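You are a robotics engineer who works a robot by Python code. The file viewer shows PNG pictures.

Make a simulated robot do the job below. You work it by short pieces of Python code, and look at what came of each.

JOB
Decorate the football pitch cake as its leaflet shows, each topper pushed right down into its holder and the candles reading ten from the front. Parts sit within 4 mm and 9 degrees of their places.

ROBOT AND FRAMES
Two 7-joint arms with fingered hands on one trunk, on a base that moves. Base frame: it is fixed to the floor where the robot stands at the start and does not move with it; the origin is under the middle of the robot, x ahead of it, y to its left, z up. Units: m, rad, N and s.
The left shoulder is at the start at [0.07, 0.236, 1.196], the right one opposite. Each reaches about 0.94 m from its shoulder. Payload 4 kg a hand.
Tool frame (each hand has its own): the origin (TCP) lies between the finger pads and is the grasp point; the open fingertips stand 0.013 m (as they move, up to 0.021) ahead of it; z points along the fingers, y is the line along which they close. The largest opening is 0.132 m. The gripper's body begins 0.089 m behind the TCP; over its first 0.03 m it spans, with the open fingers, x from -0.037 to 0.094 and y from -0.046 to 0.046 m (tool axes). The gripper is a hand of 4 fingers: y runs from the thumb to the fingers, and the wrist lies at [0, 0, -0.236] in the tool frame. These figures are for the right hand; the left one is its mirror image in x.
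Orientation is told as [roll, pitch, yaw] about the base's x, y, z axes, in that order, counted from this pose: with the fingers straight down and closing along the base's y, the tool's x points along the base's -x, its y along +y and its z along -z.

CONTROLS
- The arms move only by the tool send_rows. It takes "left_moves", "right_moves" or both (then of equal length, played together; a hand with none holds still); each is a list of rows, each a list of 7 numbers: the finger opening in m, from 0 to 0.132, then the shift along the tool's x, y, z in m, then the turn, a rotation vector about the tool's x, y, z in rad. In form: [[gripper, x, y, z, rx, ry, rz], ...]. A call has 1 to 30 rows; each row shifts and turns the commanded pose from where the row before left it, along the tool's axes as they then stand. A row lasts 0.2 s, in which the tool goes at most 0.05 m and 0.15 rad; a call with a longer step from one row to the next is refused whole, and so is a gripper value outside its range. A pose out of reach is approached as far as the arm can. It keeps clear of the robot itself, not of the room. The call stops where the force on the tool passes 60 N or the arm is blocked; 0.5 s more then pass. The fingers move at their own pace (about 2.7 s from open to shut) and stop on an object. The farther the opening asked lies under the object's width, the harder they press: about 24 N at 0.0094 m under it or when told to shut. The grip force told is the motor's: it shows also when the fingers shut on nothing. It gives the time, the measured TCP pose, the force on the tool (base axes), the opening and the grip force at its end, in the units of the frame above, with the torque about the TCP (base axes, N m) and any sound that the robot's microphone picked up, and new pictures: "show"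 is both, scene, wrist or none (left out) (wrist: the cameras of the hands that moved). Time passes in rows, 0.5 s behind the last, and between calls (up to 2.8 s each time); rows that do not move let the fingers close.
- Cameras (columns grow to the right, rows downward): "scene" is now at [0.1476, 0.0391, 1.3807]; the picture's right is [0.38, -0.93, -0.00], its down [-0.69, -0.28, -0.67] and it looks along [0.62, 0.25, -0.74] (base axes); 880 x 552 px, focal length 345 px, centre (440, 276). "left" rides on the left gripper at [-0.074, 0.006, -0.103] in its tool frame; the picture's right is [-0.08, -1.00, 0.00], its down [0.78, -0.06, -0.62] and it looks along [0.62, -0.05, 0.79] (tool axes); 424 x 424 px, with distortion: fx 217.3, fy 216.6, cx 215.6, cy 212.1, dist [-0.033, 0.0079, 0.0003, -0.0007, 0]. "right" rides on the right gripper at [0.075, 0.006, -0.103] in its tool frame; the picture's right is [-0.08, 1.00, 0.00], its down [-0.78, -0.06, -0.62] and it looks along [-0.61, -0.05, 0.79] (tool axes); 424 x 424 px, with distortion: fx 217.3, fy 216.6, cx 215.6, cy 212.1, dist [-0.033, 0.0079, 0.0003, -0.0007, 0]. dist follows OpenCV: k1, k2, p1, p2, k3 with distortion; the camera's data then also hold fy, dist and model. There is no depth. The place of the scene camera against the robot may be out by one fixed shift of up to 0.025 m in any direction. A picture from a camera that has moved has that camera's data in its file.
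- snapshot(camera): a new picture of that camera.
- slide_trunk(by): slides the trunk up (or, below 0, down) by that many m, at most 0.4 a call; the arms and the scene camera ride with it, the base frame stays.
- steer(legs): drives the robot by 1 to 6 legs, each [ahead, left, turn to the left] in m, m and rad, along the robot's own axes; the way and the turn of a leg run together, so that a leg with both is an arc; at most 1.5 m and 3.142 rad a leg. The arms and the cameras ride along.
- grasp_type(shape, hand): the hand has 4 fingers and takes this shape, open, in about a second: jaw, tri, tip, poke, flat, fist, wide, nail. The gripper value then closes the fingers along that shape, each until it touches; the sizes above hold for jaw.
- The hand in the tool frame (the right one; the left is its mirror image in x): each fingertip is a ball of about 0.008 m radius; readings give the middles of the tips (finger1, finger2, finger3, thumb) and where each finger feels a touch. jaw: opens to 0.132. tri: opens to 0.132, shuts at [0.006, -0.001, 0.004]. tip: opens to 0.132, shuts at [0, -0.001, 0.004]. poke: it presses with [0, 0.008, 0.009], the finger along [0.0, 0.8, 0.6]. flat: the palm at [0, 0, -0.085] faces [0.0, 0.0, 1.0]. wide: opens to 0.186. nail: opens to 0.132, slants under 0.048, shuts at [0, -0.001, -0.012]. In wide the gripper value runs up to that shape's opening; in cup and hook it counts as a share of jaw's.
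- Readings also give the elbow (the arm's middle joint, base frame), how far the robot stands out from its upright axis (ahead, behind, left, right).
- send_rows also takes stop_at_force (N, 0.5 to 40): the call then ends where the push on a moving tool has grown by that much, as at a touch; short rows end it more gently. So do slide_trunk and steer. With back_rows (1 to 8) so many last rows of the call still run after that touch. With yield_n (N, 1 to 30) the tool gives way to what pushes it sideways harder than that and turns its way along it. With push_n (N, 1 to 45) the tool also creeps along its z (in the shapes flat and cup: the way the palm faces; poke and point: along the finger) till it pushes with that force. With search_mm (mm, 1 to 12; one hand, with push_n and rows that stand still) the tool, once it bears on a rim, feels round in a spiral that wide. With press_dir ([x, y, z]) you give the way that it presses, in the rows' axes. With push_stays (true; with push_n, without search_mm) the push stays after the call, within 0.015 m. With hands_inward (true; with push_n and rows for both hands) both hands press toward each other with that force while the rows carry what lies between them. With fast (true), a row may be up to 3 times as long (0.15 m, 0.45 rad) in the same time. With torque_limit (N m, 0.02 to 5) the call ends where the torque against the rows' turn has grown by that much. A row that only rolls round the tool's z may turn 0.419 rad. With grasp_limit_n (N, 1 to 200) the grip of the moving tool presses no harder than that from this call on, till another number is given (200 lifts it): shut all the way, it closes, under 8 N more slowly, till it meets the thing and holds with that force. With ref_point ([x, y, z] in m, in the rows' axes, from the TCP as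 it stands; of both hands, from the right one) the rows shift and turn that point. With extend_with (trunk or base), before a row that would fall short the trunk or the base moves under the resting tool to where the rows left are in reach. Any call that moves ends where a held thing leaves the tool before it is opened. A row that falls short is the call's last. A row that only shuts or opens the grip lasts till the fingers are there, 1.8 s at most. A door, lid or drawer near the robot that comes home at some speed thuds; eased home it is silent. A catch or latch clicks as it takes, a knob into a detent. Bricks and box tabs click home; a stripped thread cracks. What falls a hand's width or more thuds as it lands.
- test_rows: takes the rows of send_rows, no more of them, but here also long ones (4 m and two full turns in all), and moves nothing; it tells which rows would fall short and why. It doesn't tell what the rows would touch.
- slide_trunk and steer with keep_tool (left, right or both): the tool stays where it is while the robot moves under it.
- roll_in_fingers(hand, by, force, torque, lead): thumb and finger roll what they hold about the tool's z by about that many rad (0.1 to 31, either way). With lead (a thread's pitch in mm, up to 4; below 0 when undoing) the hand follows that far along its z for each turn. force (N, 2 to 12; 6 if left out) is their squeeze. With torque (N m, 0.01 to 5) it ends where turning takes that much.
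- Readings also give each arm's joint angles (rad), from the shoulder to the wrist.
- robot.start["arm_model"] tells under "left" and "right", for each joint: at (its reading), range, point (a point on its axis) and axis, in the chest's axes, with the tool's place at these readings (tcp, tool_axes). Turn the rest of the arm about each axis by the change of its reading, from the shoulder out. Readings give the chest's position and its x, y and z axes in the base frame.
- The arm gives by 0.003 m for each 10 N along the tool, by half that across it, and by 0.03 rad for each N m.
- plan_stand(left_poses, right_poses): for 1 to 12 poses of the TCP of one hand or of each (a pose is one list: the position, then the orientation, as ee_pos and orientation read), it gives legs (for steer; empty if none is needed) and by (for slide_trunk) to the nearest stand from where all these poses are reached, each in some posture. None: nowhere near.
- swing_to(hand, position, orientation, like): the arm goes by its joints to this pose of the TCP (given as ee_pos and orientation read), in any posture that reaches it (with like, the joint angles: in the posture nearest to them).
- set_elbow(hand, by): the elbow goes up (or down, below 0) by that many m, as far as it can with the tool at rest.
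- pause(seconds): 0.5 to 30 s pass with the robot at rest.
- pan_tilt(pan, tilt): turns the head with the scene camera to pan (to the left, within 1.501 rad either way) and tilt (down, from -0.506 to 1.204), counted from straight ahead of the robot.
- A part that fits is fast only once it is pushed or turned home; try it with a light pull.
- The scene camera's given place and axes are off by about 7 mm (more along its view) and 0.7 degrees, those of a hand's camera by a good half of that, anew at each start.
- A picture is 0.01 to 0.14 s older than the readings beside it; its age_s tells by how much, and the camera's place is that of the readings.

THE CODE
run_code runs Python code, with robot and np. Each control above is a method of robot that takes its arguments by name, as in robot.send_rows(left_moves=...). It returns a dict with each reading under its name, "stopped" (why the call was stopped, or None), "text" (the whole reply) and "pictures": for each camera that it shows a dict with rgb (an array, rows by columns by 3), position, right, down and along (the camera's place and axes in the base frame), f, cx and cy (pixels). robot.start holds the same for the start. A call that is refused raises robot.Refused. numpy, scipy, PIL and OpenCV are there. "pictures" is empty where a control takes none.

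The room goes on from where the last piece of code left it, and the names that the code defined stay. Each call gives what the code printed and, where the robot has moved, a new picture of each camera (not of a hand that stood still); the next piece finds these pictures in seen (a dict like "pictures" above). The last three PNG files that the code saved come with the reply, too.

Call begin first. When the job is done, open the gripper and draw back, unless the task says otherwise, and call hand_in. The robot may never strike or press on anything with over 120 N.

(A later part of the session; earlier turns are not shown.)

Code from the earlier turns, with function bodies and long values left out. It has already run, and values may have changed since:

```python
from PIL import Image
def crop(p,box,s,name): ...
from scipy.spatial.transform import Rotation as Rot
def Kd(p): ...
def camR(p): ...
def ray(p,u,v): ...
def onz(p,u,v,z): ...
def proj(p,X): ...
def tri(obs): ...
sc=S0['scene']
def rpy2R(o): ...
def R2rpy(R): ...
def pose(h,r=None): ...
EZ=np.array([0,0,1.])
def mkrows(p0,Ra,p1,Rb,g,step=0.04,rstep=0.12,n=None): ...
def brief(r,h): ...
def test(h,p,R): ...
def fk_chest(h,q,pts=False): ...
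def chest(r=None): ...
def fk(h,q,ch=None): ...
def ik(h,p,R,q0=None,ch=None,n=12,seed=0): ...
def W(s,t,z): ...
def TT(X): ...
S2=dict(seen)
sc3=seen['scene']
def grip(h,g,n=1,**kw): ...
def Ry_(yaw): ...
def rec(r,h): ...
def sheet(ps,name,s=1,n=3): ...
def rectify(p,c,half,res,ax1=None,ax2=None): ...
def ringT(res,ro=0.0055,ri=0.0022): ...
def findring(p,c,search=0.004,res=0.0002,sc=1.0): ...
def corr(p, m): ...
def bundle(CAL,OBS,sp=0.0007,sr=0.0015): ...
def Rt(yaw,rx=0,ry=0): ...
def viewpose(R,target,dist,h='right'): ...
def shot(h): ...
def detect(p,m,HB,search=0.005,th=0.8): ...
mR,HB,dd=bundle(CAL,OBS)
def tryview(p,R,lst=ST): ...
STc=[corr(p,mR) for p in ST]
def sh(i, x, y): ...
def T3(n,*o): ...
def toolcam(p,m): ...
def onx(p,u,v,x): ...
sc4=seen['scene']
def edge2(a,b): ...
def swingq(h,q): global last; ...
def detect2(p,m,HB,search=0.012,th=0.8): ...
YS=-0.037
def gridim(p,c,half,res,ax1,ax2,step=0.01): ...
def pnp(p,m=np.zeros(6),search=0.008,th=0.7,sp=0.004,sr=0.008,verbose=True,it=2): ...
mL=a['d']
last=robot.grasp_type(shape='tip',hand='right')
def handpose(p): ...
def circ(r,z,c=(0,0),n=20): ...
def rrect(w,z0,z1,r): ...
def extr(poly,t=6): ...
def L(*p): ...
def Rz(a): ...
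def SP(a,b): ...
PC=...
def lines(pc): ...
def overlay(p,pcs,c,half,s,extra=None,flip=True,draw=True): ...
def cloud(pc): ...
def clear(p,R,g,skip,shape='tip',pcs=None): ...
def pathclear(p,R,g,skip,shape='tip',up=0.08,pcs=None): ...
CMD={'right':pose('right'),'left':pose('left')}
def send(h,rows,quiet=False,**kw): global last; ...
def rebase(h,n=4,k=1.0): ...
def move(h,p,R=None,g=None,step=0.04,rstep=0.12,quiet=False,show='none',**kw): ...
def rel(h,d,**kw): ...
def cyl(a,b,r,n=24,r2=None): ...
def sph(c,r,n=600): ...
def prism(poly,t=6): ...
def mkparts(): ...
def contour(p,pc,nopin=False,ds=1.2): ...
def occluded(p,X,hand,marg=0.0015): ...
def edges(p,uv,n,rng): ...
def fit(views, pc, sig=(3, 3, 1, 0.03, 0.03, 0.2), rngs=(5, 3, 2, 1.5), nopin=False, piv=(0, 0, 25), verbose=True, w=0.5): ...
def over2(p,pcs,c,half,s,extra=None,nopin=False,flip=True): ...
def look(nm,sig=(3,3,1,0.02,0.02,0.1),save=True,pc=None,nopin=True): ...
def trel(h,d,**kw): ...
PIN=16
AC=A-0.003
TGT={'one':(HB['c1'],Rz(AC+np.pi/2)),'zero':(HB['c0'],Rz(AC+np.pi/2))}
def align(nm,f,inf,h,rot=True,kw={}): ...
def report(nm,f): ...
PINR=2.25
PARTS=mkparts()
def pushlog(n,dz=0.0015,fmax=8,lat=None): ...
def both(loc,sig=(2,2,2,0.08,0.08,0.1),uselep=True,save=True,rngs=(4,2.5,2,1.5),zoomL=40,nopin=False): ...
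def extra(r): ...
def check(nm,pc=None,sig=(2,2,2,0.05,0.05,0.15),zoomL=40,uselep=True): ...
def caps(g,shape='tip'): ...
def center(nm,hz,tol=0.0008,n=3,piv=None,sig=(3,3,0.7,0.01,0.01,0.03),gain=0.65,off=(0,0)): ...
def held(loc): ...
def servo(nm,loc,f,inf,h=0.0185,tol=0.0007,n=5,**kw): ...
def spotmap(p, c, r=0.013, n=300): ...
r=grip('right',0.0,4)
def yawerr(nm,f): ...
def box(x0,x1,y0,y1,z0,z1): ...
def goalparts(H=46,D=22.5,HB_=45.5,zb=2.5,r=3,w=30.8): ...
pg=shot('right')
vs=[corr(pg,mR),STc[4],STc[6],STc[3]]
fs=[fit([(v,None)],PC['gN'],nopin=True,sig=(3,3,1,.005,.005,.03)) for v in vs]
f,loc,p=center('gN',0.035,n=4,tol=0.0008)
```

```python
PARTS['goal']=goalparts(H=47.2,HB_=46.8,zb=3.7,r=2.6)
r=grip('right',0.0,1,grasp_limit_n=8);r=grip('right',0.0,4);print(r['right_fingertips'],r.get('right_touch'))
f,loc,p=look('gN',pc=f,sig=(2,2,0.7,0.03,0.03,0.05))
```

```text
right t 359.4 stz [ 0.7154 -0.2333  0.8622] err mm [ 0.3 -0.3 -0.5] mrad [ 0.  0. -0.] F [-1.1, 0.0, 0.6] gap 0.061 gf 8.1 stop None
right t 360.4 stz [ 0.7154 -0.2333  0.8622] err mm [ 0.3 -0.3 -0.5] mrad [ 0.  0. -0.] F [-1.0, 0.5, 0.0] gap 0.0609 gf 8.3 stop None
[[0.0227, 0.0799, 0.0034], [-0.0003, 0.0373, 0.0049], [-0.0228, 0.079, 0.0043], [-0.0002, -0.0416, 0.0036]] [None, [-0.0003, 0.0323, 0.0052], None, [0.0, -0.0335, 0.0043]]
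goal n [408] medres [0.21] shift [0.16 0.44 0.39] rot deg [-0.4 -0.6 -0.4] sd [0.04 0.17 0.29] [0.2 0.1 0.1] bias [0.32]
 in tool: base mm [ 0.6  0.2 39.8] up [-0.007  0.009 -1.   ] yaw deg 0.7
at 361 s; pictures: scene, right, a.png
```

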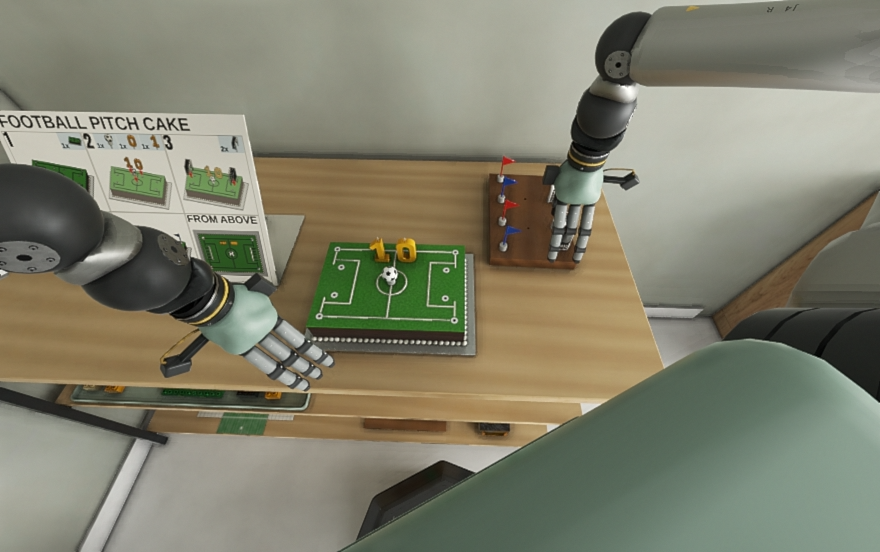

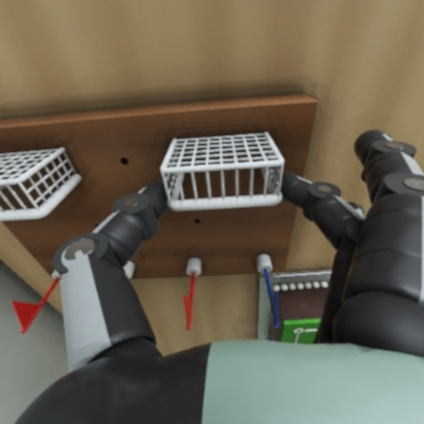

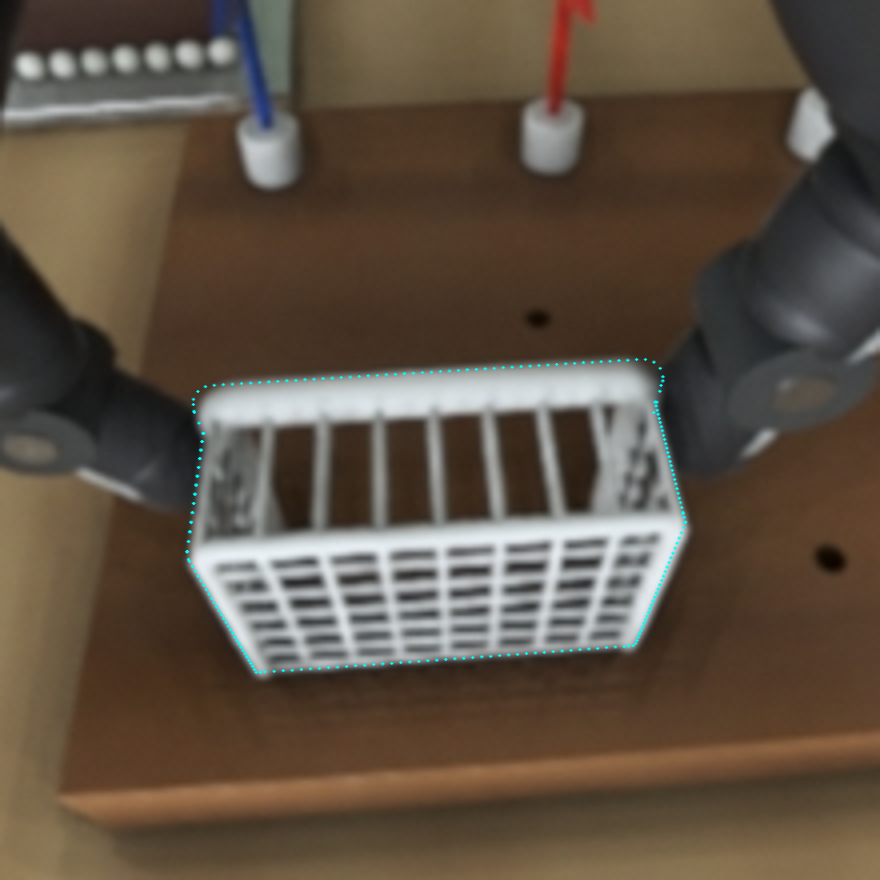

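```python
rel('right',[0,0,0.02],step=0.0025)
f,loc,p=look('gN',pc=held(loc),sig=(2,2,1.5,0.06,0.06,0.05))
rel('right',[0,0,0.10],step=0.012)
CMD['left']=pose('left')
test('left',W(0.425,0.115,0.893),Rt(2.35,0,0.25))
move('left',W(0.425,0.115,0.893),Rt(2.35,0,0.25),step=0.02)
f,loc,p=look('gN',pc=held(loc),sig=(2,2,1.5,0.06,0.06,0.05))
```

```text
right t 363.2 stz [ 0.7141 -0.234   0.8817] err mm [-1. -1. -1.] mrad [ 0.  0. -0.] F [0.2, -1.4, -0.2] gap 0.0736 gf 8.1 stop None
goal n [407] medres [0.19] shift [ 1.61 -0.01 -0.09] rot deg [-0.1 -0.3 -0.1] sd [0.04 0.18 0.32] [0.2 0.2 0.1] bias [0.23]
 in tool: base mm [ 0.5 -1.4 39.8] up [-0.008  0.015 -1.   ] yaw deg 0.8
right t 366.1 stz [ 0.7169 -0.2347  0.9813] err mm [ 1.8 -1.7 -1.4] mrad [ 0.  2. -9.] F [0.5, -0.7, -0.5] gap 0.0736 gf 8.4 stop None
every row is in reach
left fingertips at the last pose, as now bent (base frame): [[0.304, 0.202, 0.881], [0.325, 0.193, 0.886], [0.345, 0.184, 0.892], [0.386, 0.33, 0.887]]
left t 367.9 stz [0.4231 0.1157 0.8926] err mm [-1.9  0.7 -0.4] mrad [ 3.  1. -9.] F [-0.8, 0.7, 0.8] gap 0.132 gf 0.0 stop None
goal n [387] medres [0.22] shift [-0.8  -0.56 -1.43] rot deg [-0.1  0.8  0.7] sd [0.05 0.14 0.25] [0.2 0.2 0.1] bias [0.36]
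 in tool: base mm [ 0.7 -0.2 40.9] up [-0.01   0.002 -1.   ] yaw deg 0.0
at 368 s; pictures: scene, right, left, a.png
```

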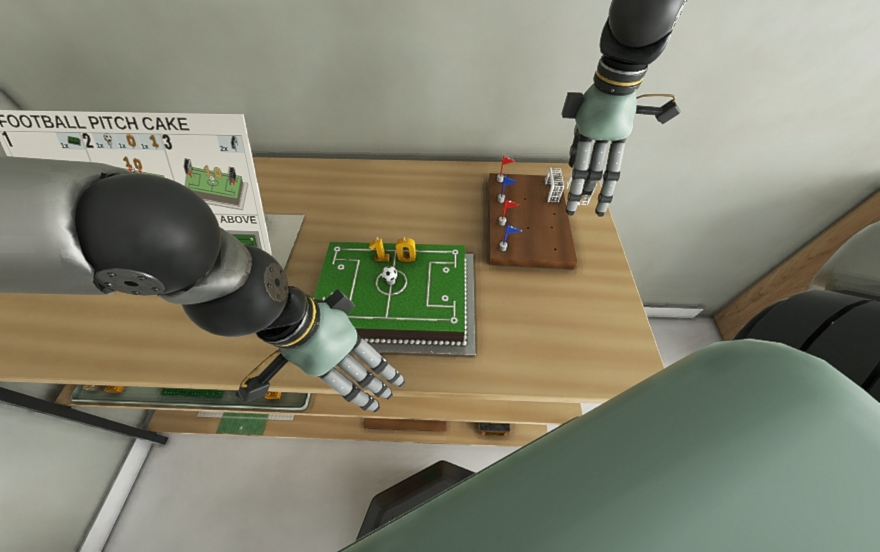

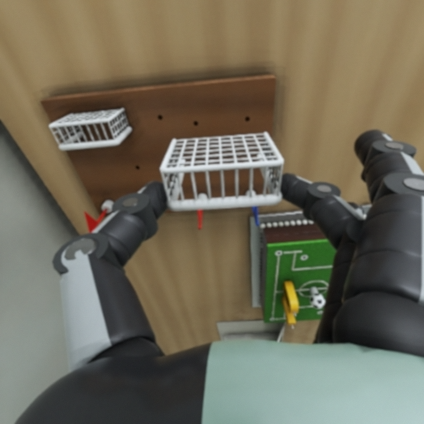

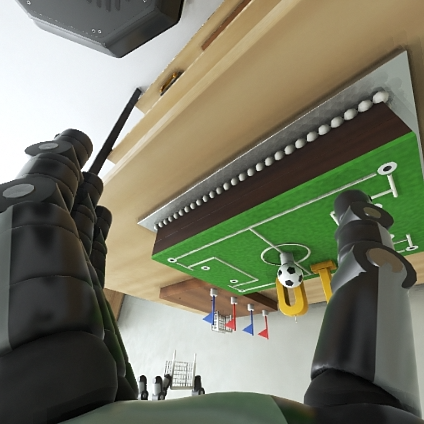

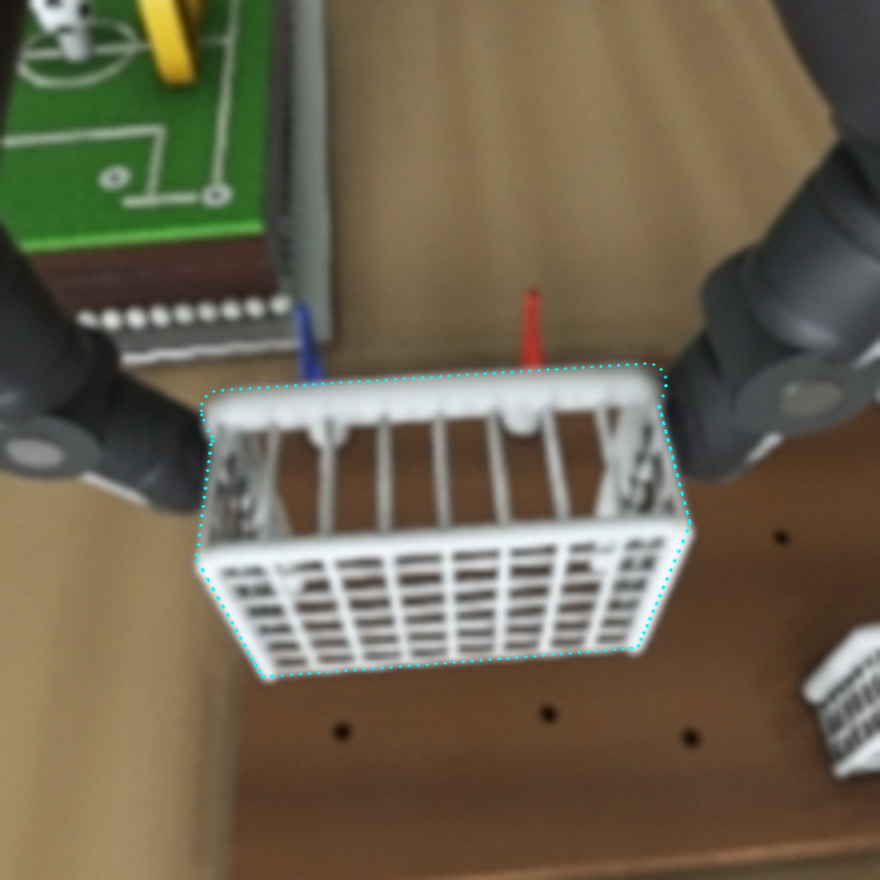

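```python
TGT['gN']=((HB['gRN']+HB['gRF'])/2,Rz(AC-np.pi/2));TGT['gF']=((HB['gLN']+HB['gLF'])/2,Rz(AC+np.pi/2))
move('right',TGT['gN'][0]+0.125*EZ,Ry_(np.pi/2-0.003),step=0.025)
move('right',TGT['gN'][0]+0.07*EZ,step=0.01);rebase('right',2)
print(last['right_fingertips'],last.get('right_touch'))
f,loc,inf=both(loc,sig=(1.5,1.5,1.5,0.03,0.03,0.03),zoomL=53);report('gN',f)
pnp(inf['p'],mR,sp=0.001,sr=0.003);pnp(robot.snapshot(camera='left')['pictures']['left'],mL);
```

```text
right t 371.2 stz [ 0.5739 -0.0136  0.9795] err mm [ 0.2 -0.2 -1.6] mrad [ 2. -4. -6.] F [0.2, 0.9, -0.2] gap 0.0736 gf 7.6 stop None
right t 372.7 stz [ 0.5744 -0.0126  0.9233] err mm [ 0.7  0.9 -2.8] mrad [ 2. -2. -6.] F [-0.3, -0.7, 0.3] gap 0.0736 gf 7.9 stop None
[[0.0223, 0.0778, 0.004], [-0.0001, 0.0364, 0.005], [-0.0228, 0.079, 0.0043], [-0.0002, -0.0416, 0.0036]] [None, [-0.0002, 0.0315, 0.0048], None, [-0.0001, -0.0343, 0.0037]]
goal n [382, 176] medres [0.17, 0.53] shift [-0.04  0.4   0.73] rot deg [-0.6 -0.  -0.1] sd [0.05 0.05 0.09] [0.2 0.1 0.1] bias [0.1  0.15]
 hand vis-read [1.2 0.5 0.9]  in tool: base [ 0.6 -0.1 40.2] up [-0.021  0.002 -1.   ] yaw 0.1
Traceback (most recent call last):
  File "code77", line 6, in <module>
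    f,loc,inf=both(loc,sig=(1.5,1.5,1.5,0.03,0.03,0.03),zoomL=53);report('gN',f)
              ~~~~^^^^^^^^^^^^^^^^^^^^^^^^^^^^^^^^^^^^^^^^^^^^^^^
  File "code51", line 15, in both
    sheet(ims,'a.png',n=len(ims))
    ~~~~~^^^^^^^^^^^^^^^^^^^^^^^^
  File "code19", line 17, in sheet
    im=Image.fromarray(np.vstack([np.hstack(ims[i:i+n]) for i in range(0,len(ims),n)]))
                                  ~~~~~~~~~^^^^^^^^^^^^
ValueError: all the input array dimensions except for the concatenation axis must match exactly, but along dimension 0, the array at index 0 has size 640 and the array at index 1 has size 636
at 373 s; pictures: scene, right
```

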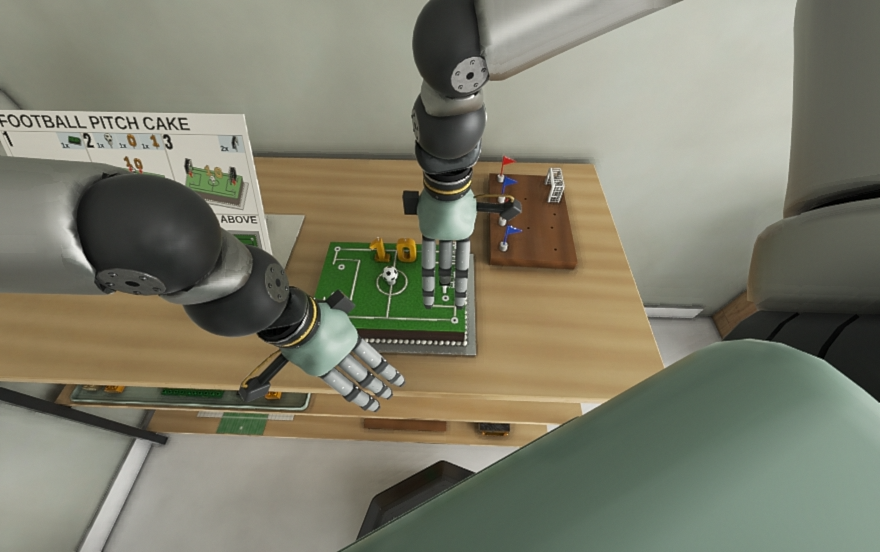

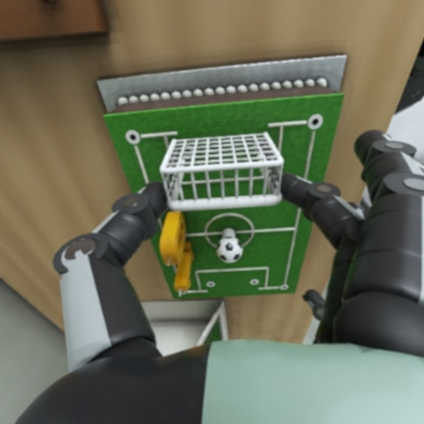

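```python
f,loc,inf=both(loc,sig=(1.5,1.5,1.5,0.03,0.03,0.03),zoomL=40);report('gN',f)
pnp(inf['p'],mR,sp=0.001,sr=0.003);pnp(robot.snapshot(camera='left')['pictures']['left'],mL);
```

```text
goal n [386, 180] medres [0.2, 0.45] shift [-0.03  0.38  0.73] rot deg [-0.6 -0.1 -0.1] sd [0.05 0.05 0.09] [0.2 0.1 0.1] bias [0.12 0.24]
 hand vis-read [1.3 0.5 0.8]  in tool: base [ 0.6 -0.2 40.2] up [-0.02   0.004 -1.   ] yaw 0.1
 >> tip-hole [ 2.1  0.5 12.2] base-hole [ 2.1  0.8 28.2] rot err deg [-1.  -0.3 -0.4]
pnp 5 rings; med px 0.04 d [-0.9 -0.5 -0.8  0.7  0.1  0.2]
pnp 5 rings; med px 0.07 d [ 1.5 -1.1 -0.4 -0.9 -4.   2.6]
at 374 s; pictures: scene, a.png, b.png
```

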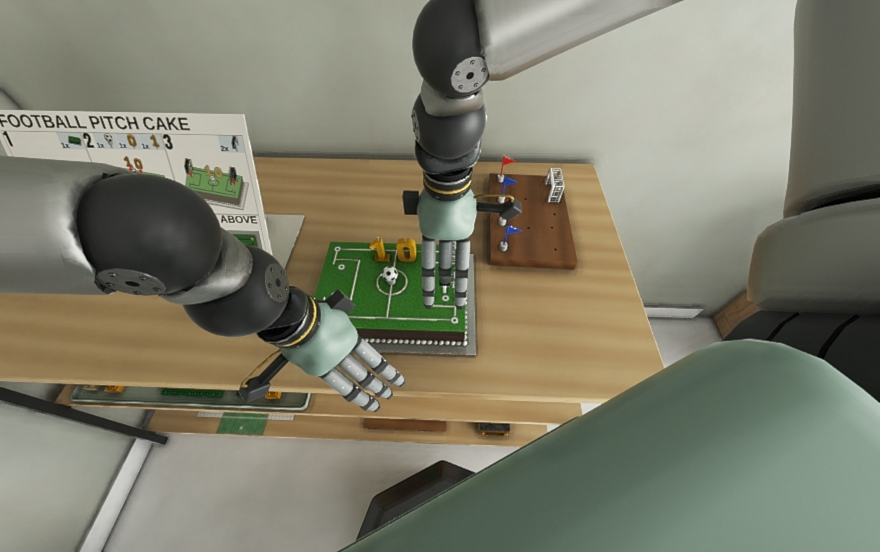

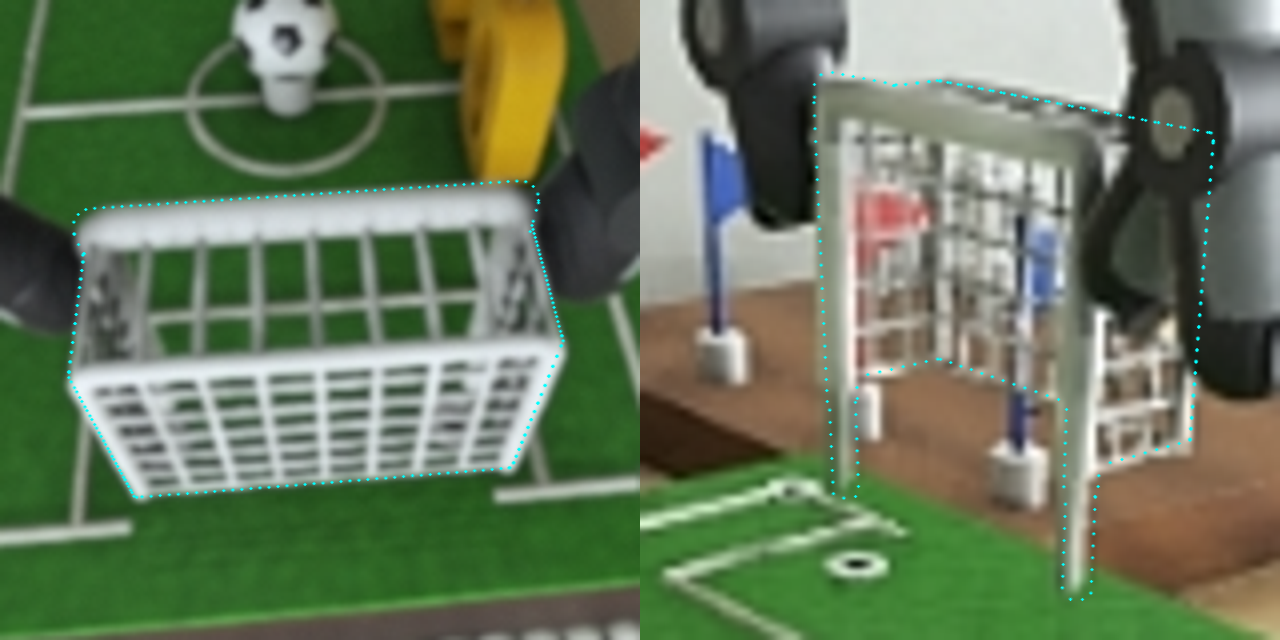

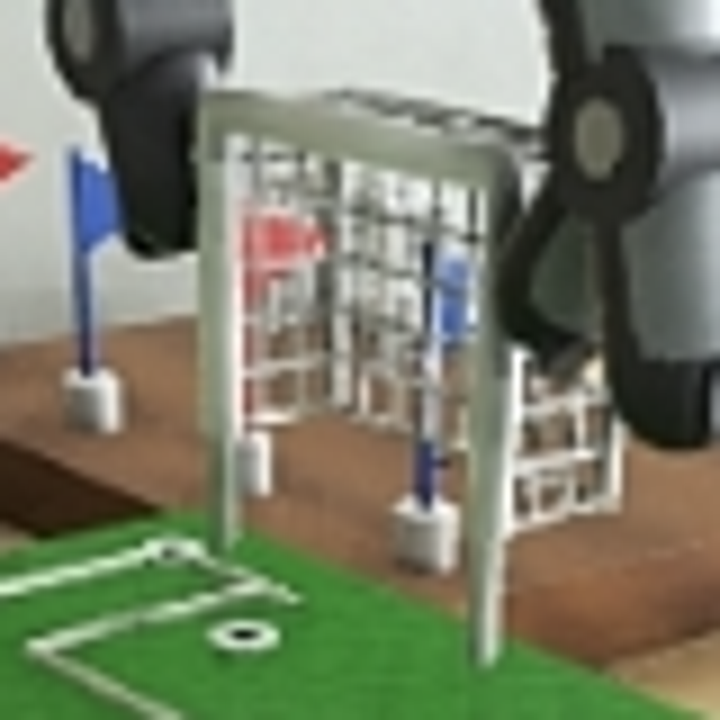

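```python
align('gN',f,inf,0.021)
kw=dict(sig=(1,1,1,0.02,0.02,0.02),zoomL=40)
f,loc,inf=both(loc,**kw);report('gN',f)
f,loc,inf=servo('gN',loc,f,inf,h=0.018,**kw)
Image.fromarray(overlay(inf['views'][1][0],[],TGT['gN'][0]+0.008*EZ,32,14)).save('b.png')
```

```text
move by [-1.8 -1.5 -7.2] rot deg [1.  0.3 0.4]
right t 374.6 stz [ 0.5733 -0.0141  0.9166] err mm [ 0.9  0.5 -0.1] mrad [-7.  5.  1.] F [-0.8, -1.1, -0.2] gap 0.0736 gf 8.4 stop None
goal n [389, 176] medres [0.23, 0.48] shift [ 0.02  0.05 -0.11] rot deg [ 0.2 -0.1 -0.1] sd [0.05 0.05 0.09] [0.2 0.1 0.1] bias [0.26 0.22]
 hand vis-read [0.3 0.6 0.2]  in tool: base [ 0.4 -0.2 40.3] up [-0.016  0.005 -1.   ] yaw 0.2
 >> tip-hole [-0.2 -0.5  4.1] base-hole [-0.1 -0.4 20.1] rot err deg [-0.3  0.1 -0.1]
goal n [387, 173] medres [0.22, 0.37] shift [ 0.04 -0.11  0.29] rot deg [ 0.5 -0.5 -0.3] sd [0.04 0.05 0.08] [0.1 0.1 0.1] bias [0.38 0.32]
 hand vis-read [ 0.6  1.  -0.2]  in tool: base [ 0.3 -0.5 40. ] up [-0.008  0.013 -1.   ] yaw 0.5
 >> tip-hole [ 0.3 -0.4  2.5] base-hole [ 0.2 -0.5 18.5] rot err deg [ 0.1 -0.3 -0.3]
at 376 s; pictures: scene, right, a.png, b.png
```

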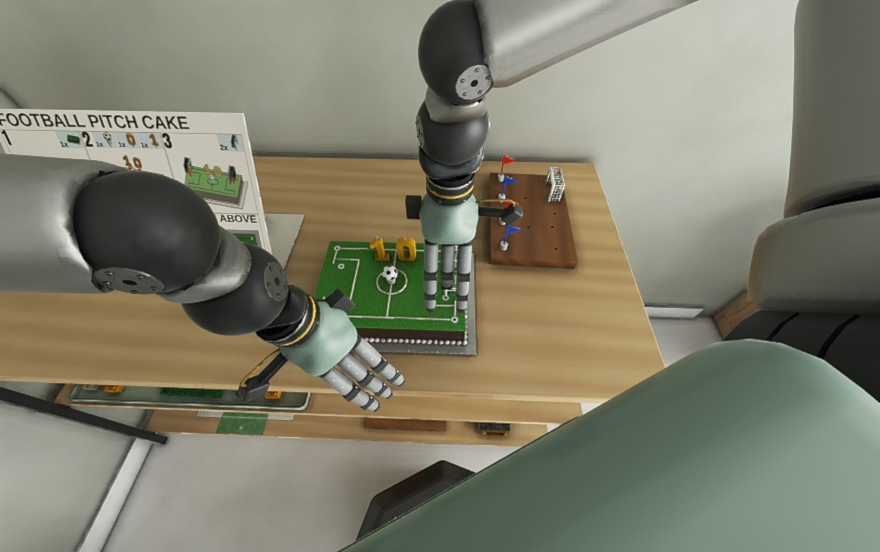

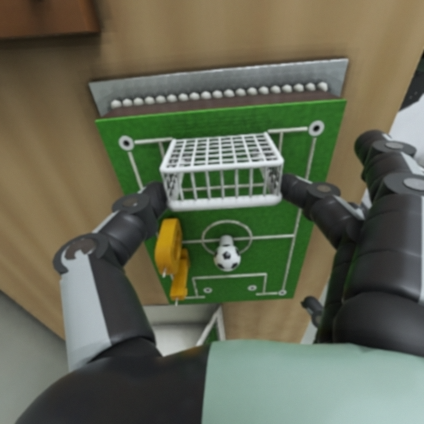

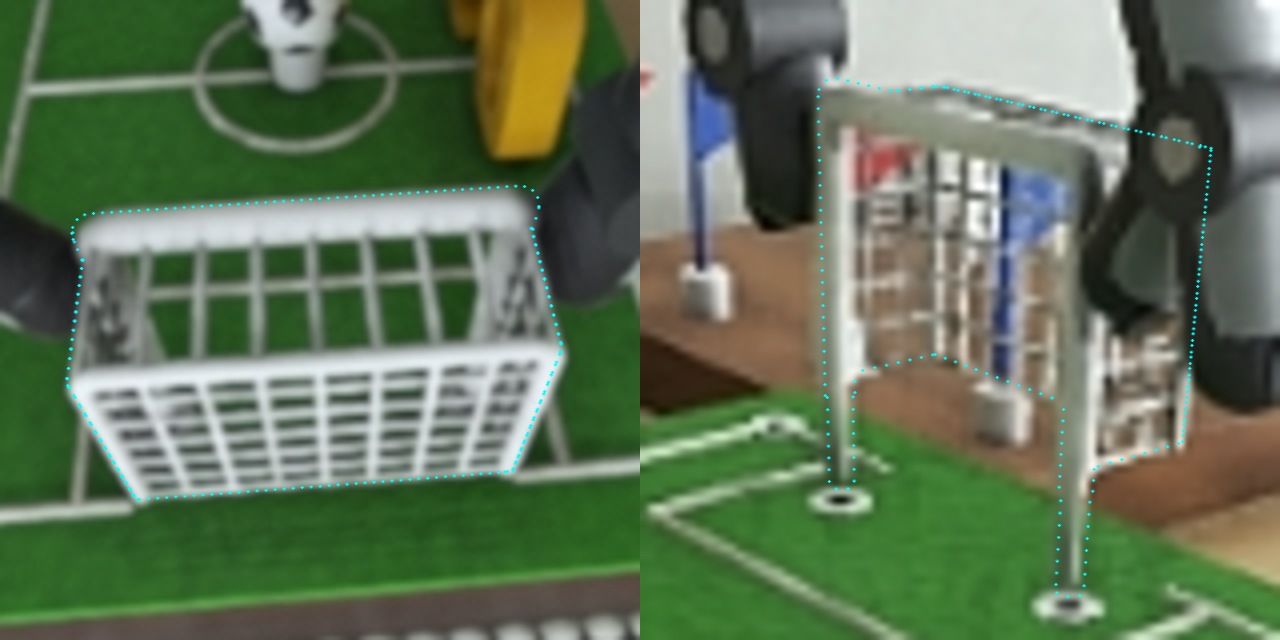

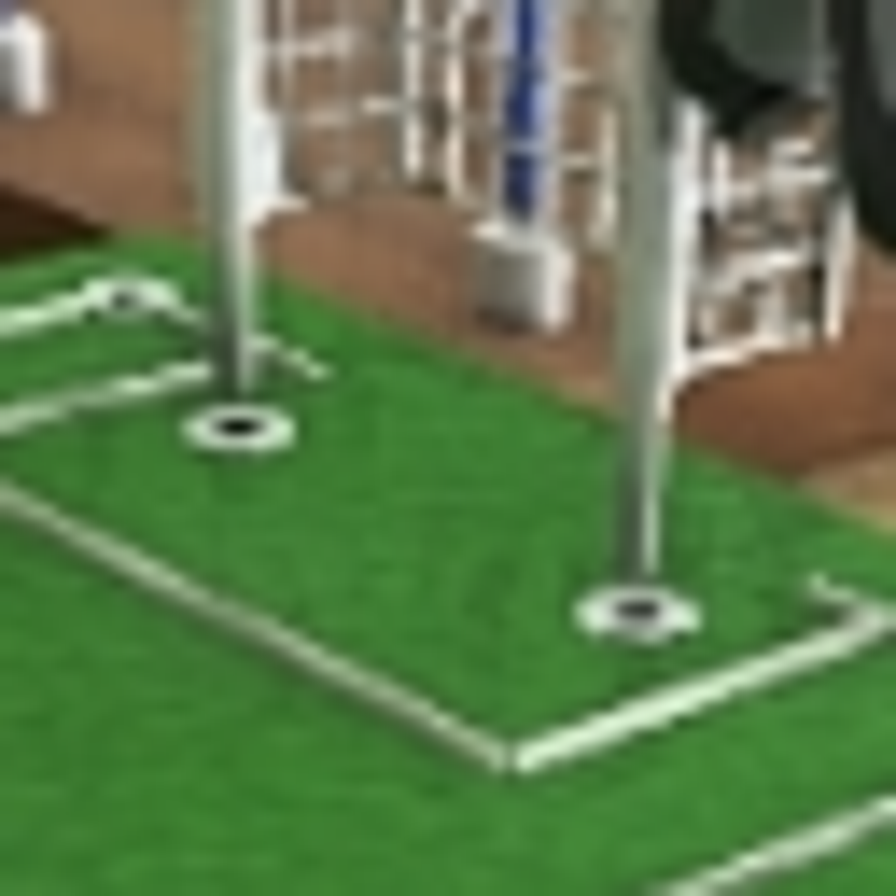

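```python
r=rel('right',W(0,0,-0.009),step=0.0007,stop_at_force=2.5)
f,loc,inf=both(loc,nopin=True,save=False,**kw);report('gN',f);print(last['right_mean force'])
if not r['stopped'] and np.linalg.norm(last['right_mean force'])<1.5:
    e=TGT['gN'][0]-f[1];r=rel('right',[e[0]*0.5,e[1]*0.5,-0.007],step=0.001,stop_at_force=3)
    pushlog(8,dz=0.0012,fmax=4.5)
f,loc,inf=both(loc,nopin=True,**kw);report('gN',f)
Image.fromarray(overlay(inf['views'][1][0],[],TGT['gN'][0]+0.008*EZ,32,14)).save('b.png')
```

```text
right t 378.8 stz [ 0.5721 -0.016   0.9062] err mm [-0.3 -1.7  0.2] mrad [-9.  5.  1.] F [-0.2, 0.6, -0.6] gap 0.0736 gf 8.4 stop None
goal n [402, 135] medres [0.24, 0.29] shift [ 0.06 -0.15  0.27] rot deg [ 0.  -0.1 -0.1] sd [0.04 0.05 0.09] [0.1 0.1 0.1] bias [0.3  0.38]
 hand vis-read [1.2 2.1 0.2]  in tool: base [ 0.5 -0.6 39.7] up [-0.007  0.015 -1.   ] yaw 0.6
 >> tip-hole [-0.2 -0.5 -5.4] base-hole [-0.3 -0.5 10.6] rot err deg [ 0.2 -0.4 -0.4]
[-0.14, -0.13, -0.03]
right t 381.2 stz [ 0.5737 -0.0156  0.8992] err mm [ 1.1 -1.5  0.2] mrad [-9.  5.  1.] F [-1.2, 0.0, 0.0] gap 0.0736 gf 8.2 stop None
 cmd z 0.8978 z 0.8979 F [-0.3 -0.1 -0. ] gf 8.2 None []
 cmd z 0.8966 z 0.8970 F [0.2 0.1 0. ] gf 8.2 None []
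 cmd z 0.8954 z 0.8952 F [ 0.1 -0.2 -0.2] gf 7.6 None []
 cmd z 0.8942 z 0.8951 F [-0.3 -0.2 -0.1] gf 7.9 None []
 cmd z 0.8930 z 0.8940 F [-0.5 -0.3 -0. ] gf 7.6 None []
 cmd z 0.8918 z 0.8936 F [-0.3  0.3  1.6] gf 8.0 None []
 cmd z 0.8906 z 0.8924 F [-0.1  0.4  3.2] gf 8.2 None []
 cmd z 0.8894 z 0.8908 F [-0.  -0.3  6.6] gf 7.9 None []
goal n [413, 126] medres [0.24, 0.27] shift [ 0.15 -0.16  0.91] rot deg [-0.5  0.9  0.4] sd [0.04 0.05 0.09] [0.1 0.1 0.1] bias [0.52 0.23]
 hand vis-read [1.5 0.1 1.3]  in tool: base [ 0.9 -0.3 38.8] up [-0.017 -0.001 -1.   ] yaw 0.2
 >> tip-hole [ -0.1  -0.8 -18.9] base-hole [ 0.  -0.7 -2.9] rot err deg [-0.3  0.4  0. ]
at 391 s; pictures: scene, right, a.png, b.png
```

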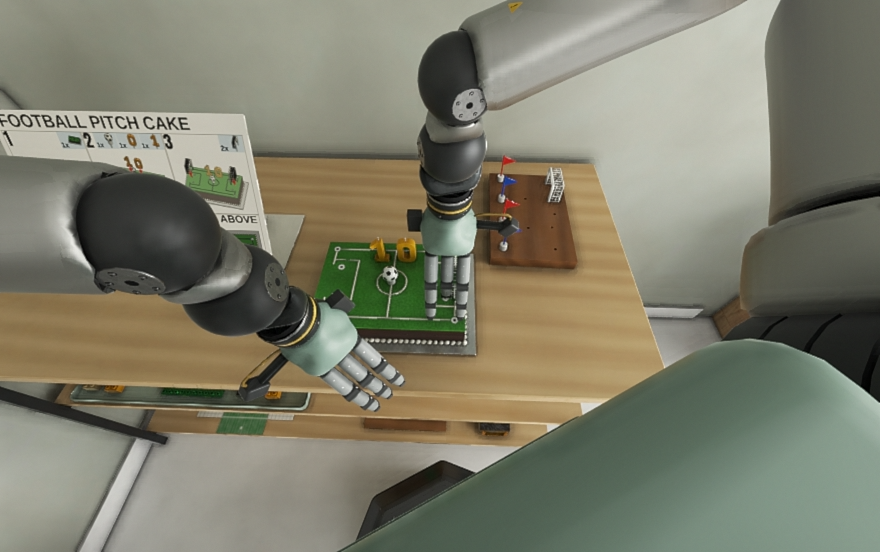

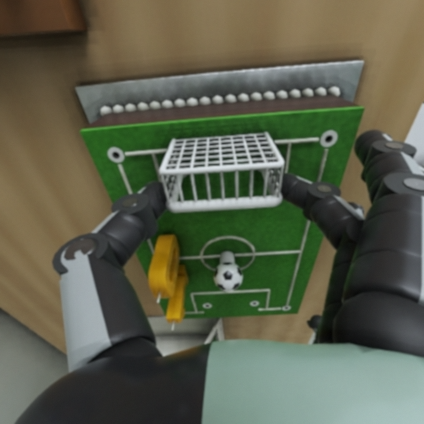

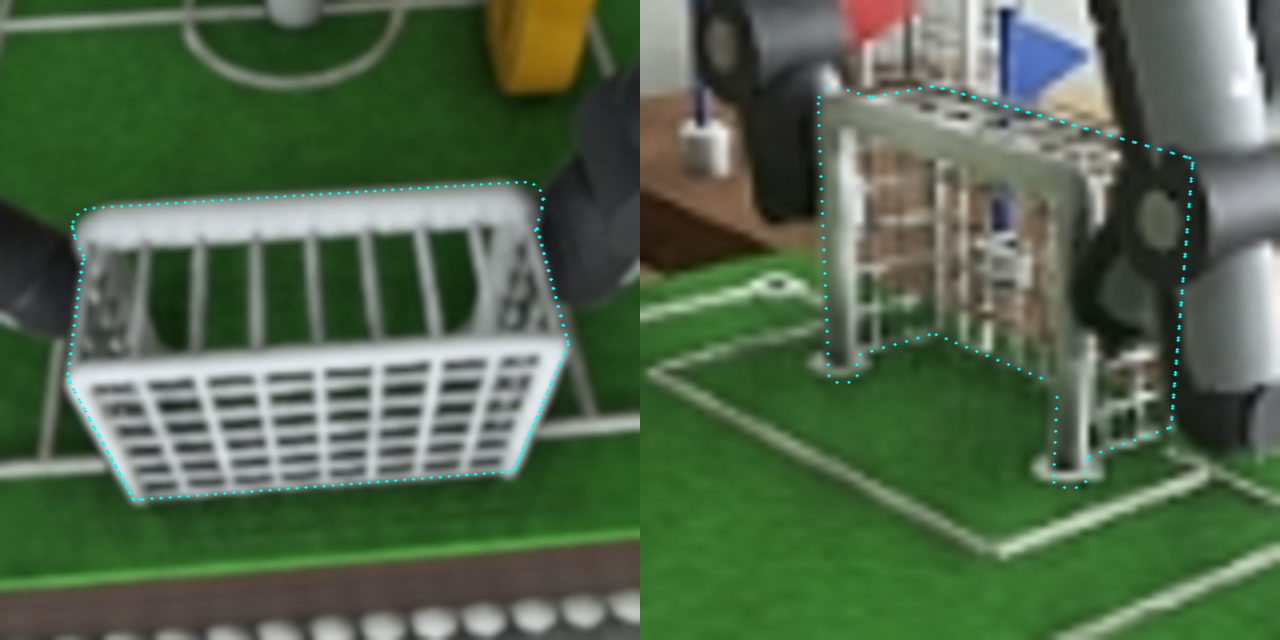

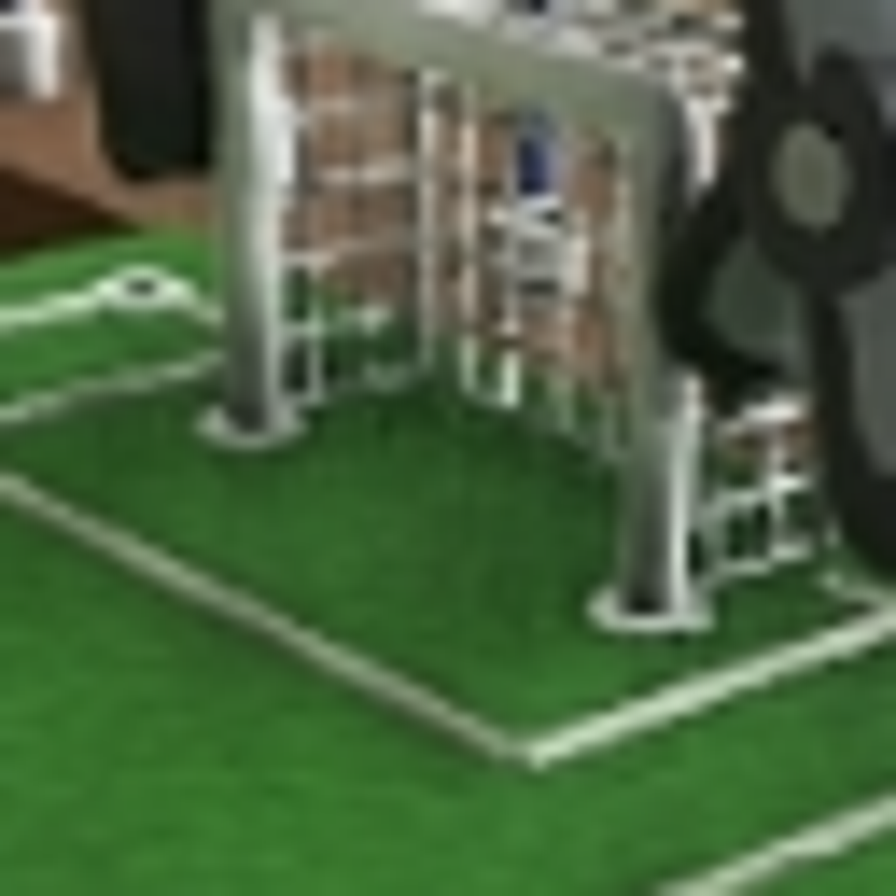

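```python
pushlog(3,dz=-0.0012,fmax=20)
grip('right',0.082,1);r=grip('right',0.082,2);print(r['right_fingertips'])
rel('right',[0,0,0.025],step=0.004);rel('right',[0,0,0.03],step=0.01)
f=check('gN',pc=f,sig=(1,1,1.5,0.02,0.02,0.02))
rel('right',[0,0,0.04])
for yaw in(np.pi/2,-np.pi/2):
    o=ik('right',PC['gF'][1]+0.04*EZ,Ry_(YS+yaw),q0=[2,1,-2.2,1.2,-1.3,0.3,0.7-yaw],n=1);print(o)
    o=ik('right',TGT['gF'][0]+0.04*EZ,Ry_(yaw+np.pi),q0=[2,0,-2.2,1.5,-1.1,0.3,1.9-yaw-np.pi],n=1);print(o)
print(TT(tri([(S2['scene'],635,175),(sc,574,192)])[0]))
print(edge2((sc3,440,183),(sc4,440,209.5)))
```

```text
cmd z 0.8906 z 0.8913 F [-0.1 -0.7  4. ] gf 8.0 None []
 cmd z 0.8918 z 0.8922 F [ 0.2 -0.2  2.7] gf 7.3 None []
 cmd z 0.8930 z 0.8930 F [-0.1 -0.1  1.3] gf 8.4 None []
right t 395.1 stz [ 0.5728 -0.0145  0.893 ] err mm [ 0.2 -0.4  0. ] mrad [-9.  5.  3.] F [-0.1, -1.3, -1.2] gap 0.087 gf 0.1 stop None
right t 396.0 stz [ 0.5728 -0.0145  0.893 ] err mm [ 0.2 -0.4  0. ] mrad [-9.  5.  3.] F [-0.4, -0.3, 0.3] gap 0.0824 gf 0.0 stop None
[[0.0223, 0.1007, -0.0107], [-0.0003, 0.0479, 0.0062], [-0.0225, 0.1017, -0.0106], [0.0, -0.0515, 0.0041]]
right t 397.8 stz [ 0.5722 -0.0146  0.9189] err mm [-0.3 -0.5  0.9] mrad [-9.  5.  3.] F [-0.2, 0.5, -0.2] gap 0.082 gf 0.1 stop None
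right t 399.0 stz [ 0.5716 -0.0149  0.9493] err mm [-1.  -0.8  1.3] mrad [-9.  5.  3.] F [0.5, -1.1, -0.5] gap 0.082 gf 0.0 stop None
goal n [306, 199] medres [0.17, 0.31] shift [-0.82 -0.46 -0.13] rot deg [ 0.  -0.5 -0.3] sd [0.06 0.05 0.1 ] [0.2 0.2 0.1] bias [0.51 0.34]
 >> tip-hole [ -0.6  -1.3 -19. ] base-hole [-0.6 -1.2 -3. ] rot err deg [-0.3 -0.1 -0.3]
right t 400.4 stz [ 0.5726 -0.0152  0.9894] err mm [ 0.1 -1.1  1.4] mrad [-7.  5.  3.] F [-0.1, -0.2, 0.5] gap 0.082 gf 0.0 stop None
[(0.18436055078033786, array([ 1.835 ,  0.9004, -2.1916,  1.0694, -1.2817,  0.3373, -0.8858]), array([ 0.6724, -0.0982,  1.2383]))]
[(0.2809983920714463, array([ 2.0349,  0.1237, -2.1886,  1.6558, -0.9824,  0.4136, -2.721 ]), array([0.5499, 0.1243, 1.334 ]))]
[(0.16161173211452118, array([ 1.8139,  0.9062, -2.1471,  1.0582, -1.3045,  0.3148,  2.2396]), array([ 0.6729, -0.099 ,  1.2343]))]
[(0.37336403782214633, array([ 1.9699,  0.1591, -2.0932,  1.6369, -1.0927,  0.3634,  0.3711]), array([0.5624, 0.1224, 1.3151]))]
[0.1    0.0243 1.3545]
[0.9653 0.0025 0.8368]
at 400 s; pictures: scene, right, a.png
```

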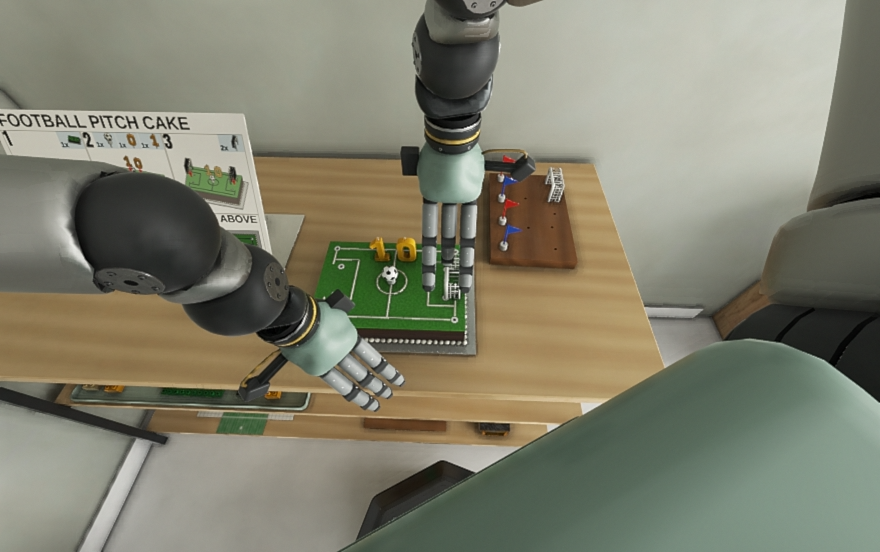

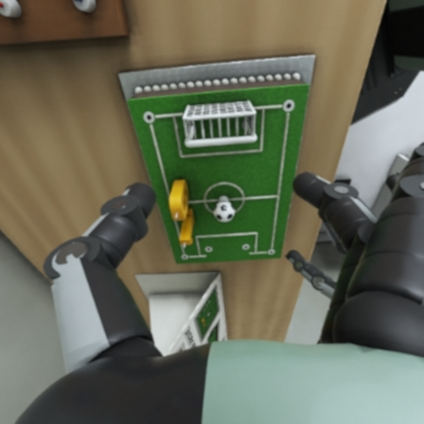

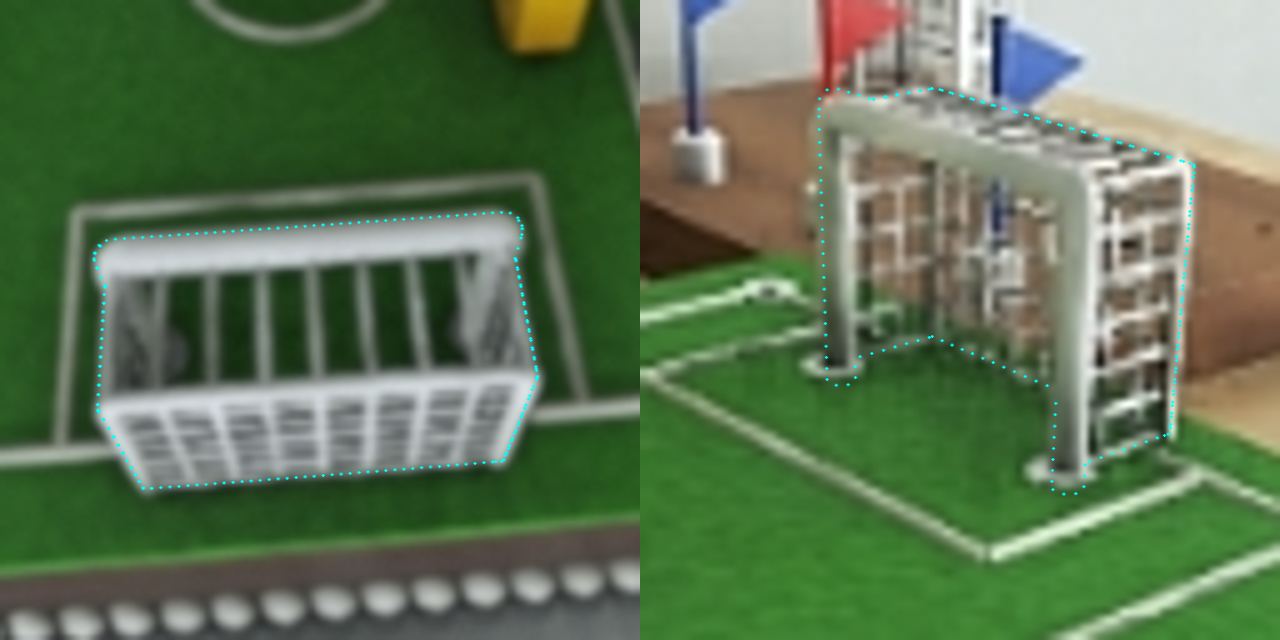

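```python
move('left',W(0.41,0.265,0.893),Rt(2.6,0,0.25),step=0.02)
move('right',PC['gF'][1]+0.15*EZ,Ry_(YS+np.pi/2))
move('right',PC['gF'][1]+0.085*EZ,step=0.012);rebase('right',2)
f,loc,p=look('gF',sig=(3,3,0.7,0.01,0.01,0.03))
trel('right',[loc[1][0]*0.7,loc[1][1]*0.7,0.005],step=0.003)
trel('right',[0,0,loc[1][2]-0.005-0.0395],step=0.005,stop_at_force=3)
f,loc,p=center('gF',0.035,n=4,tol=0.0008)
```

```text
left t 402.6 stz [0.4092 0.2675 0.8915] err mm [-0.8  2.5 -1.5] mrad [-3. -3. -7.] F [0.4, 0.2, -0.1] gap 0.132 gf 0.1 stop None
right t 405.6 stz [ 0.8545 -0.2382  0.9724] err mm [ 0.   1.  -0.6] mrad [-4.  3.  6.] F [-0.5, 0.0, -0.3] gap 0.082 gf 0.1 stop None
right t 407.8 stz [ 0.855  -0.2395  0.9117] err mm [ 0.6 -0.3  3.7] mrad [-4.  3.  5.] F [0.6, 0.3, -0.4] gap 0.082 gf 0.1 stop None
goal n [319] medres [0.24] shift [-0.6   0.51 -0.38] rot deg [-0.5  0.1 -0.1] sd [0.06 0.17 0.44] [0.2 0.2 0.1] bias [0.33]
 in tool: base mm [-0.8  1.  89. ] up [-0.006  0.002 -1.   ] yaw deg 0.4
right t 409.0 stz [ 0.8552 -0.2382  0.9049] err mm [ 1.1 -0.   0.4] mrad [-0.  0.  0.] F [1.1, -0.2, 0.5] gap 0.082 gf 0.1 stop None
right t 411.3 stz [ 0.8546 -0.238   0.8609] err mm [0.7 0.4 0.8] mrad [-0.  0. -0.] F [0.1, 0.1, 0.4] gap 0.082 gf 0.1 stop None
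goal n [421] medres [0.21] shift [ 0.98 -0.04 -0.98] rot deg [-0.5 -0.3 -0.4] sd [0.04 0.16 0.28] [0.2 0.1 0.1] bias [0.26]
 in tool: base mm [ 1.5 -0.9 38.9] up [-0.005  0.008 -1.   ] yaw deg 0.7
  grip point err [ 1.4 -0.6 -0.4]
goal n [417] medres [0.22] shift [-0.71  0.85 -0.1 ] rot deg [-0.2 -0.2 -0.4] sd [0.04 0.16 0.29] [0.2 0.1 0.1] bias [0.36]
 in tool: base mm [-1.7  0.9 36.4] up [ 0.     0.007 -1.   ] yaw deg 0.7
  grip point err [-1.7  1.2 -2.9]
goal n [411] medres [0.23] shift [-0.77 -0.19 -0.04] rot deg [-0.1  0.3  0.2] sd [0.04 0.15 0.29] [0.2 0.1 0.1] bias [0.36]
 in tool: base mm [ 1.6  0.1 40.3] up [ 0.001 -0.002 -1.   ] yaw deg 0.1
  grip point err [1.7 0.  1. ]
goal n [413] medres [0.22] shift [-0.47  0.17 -0.72] rot deg [-0.1  0.3  0.2] sd [0.04 0.16 0.28] [0.2 0.1 0.1] bias [0.28]
 in tool: base mm [ 0.8  1.  38.8] up [ 0.002 -0.002 -1.   ] yaw deg 0.2
  grip point err [ 0.9  0.9 -0.5]
at 415 s; pictures: scene, right, left, a.png
```

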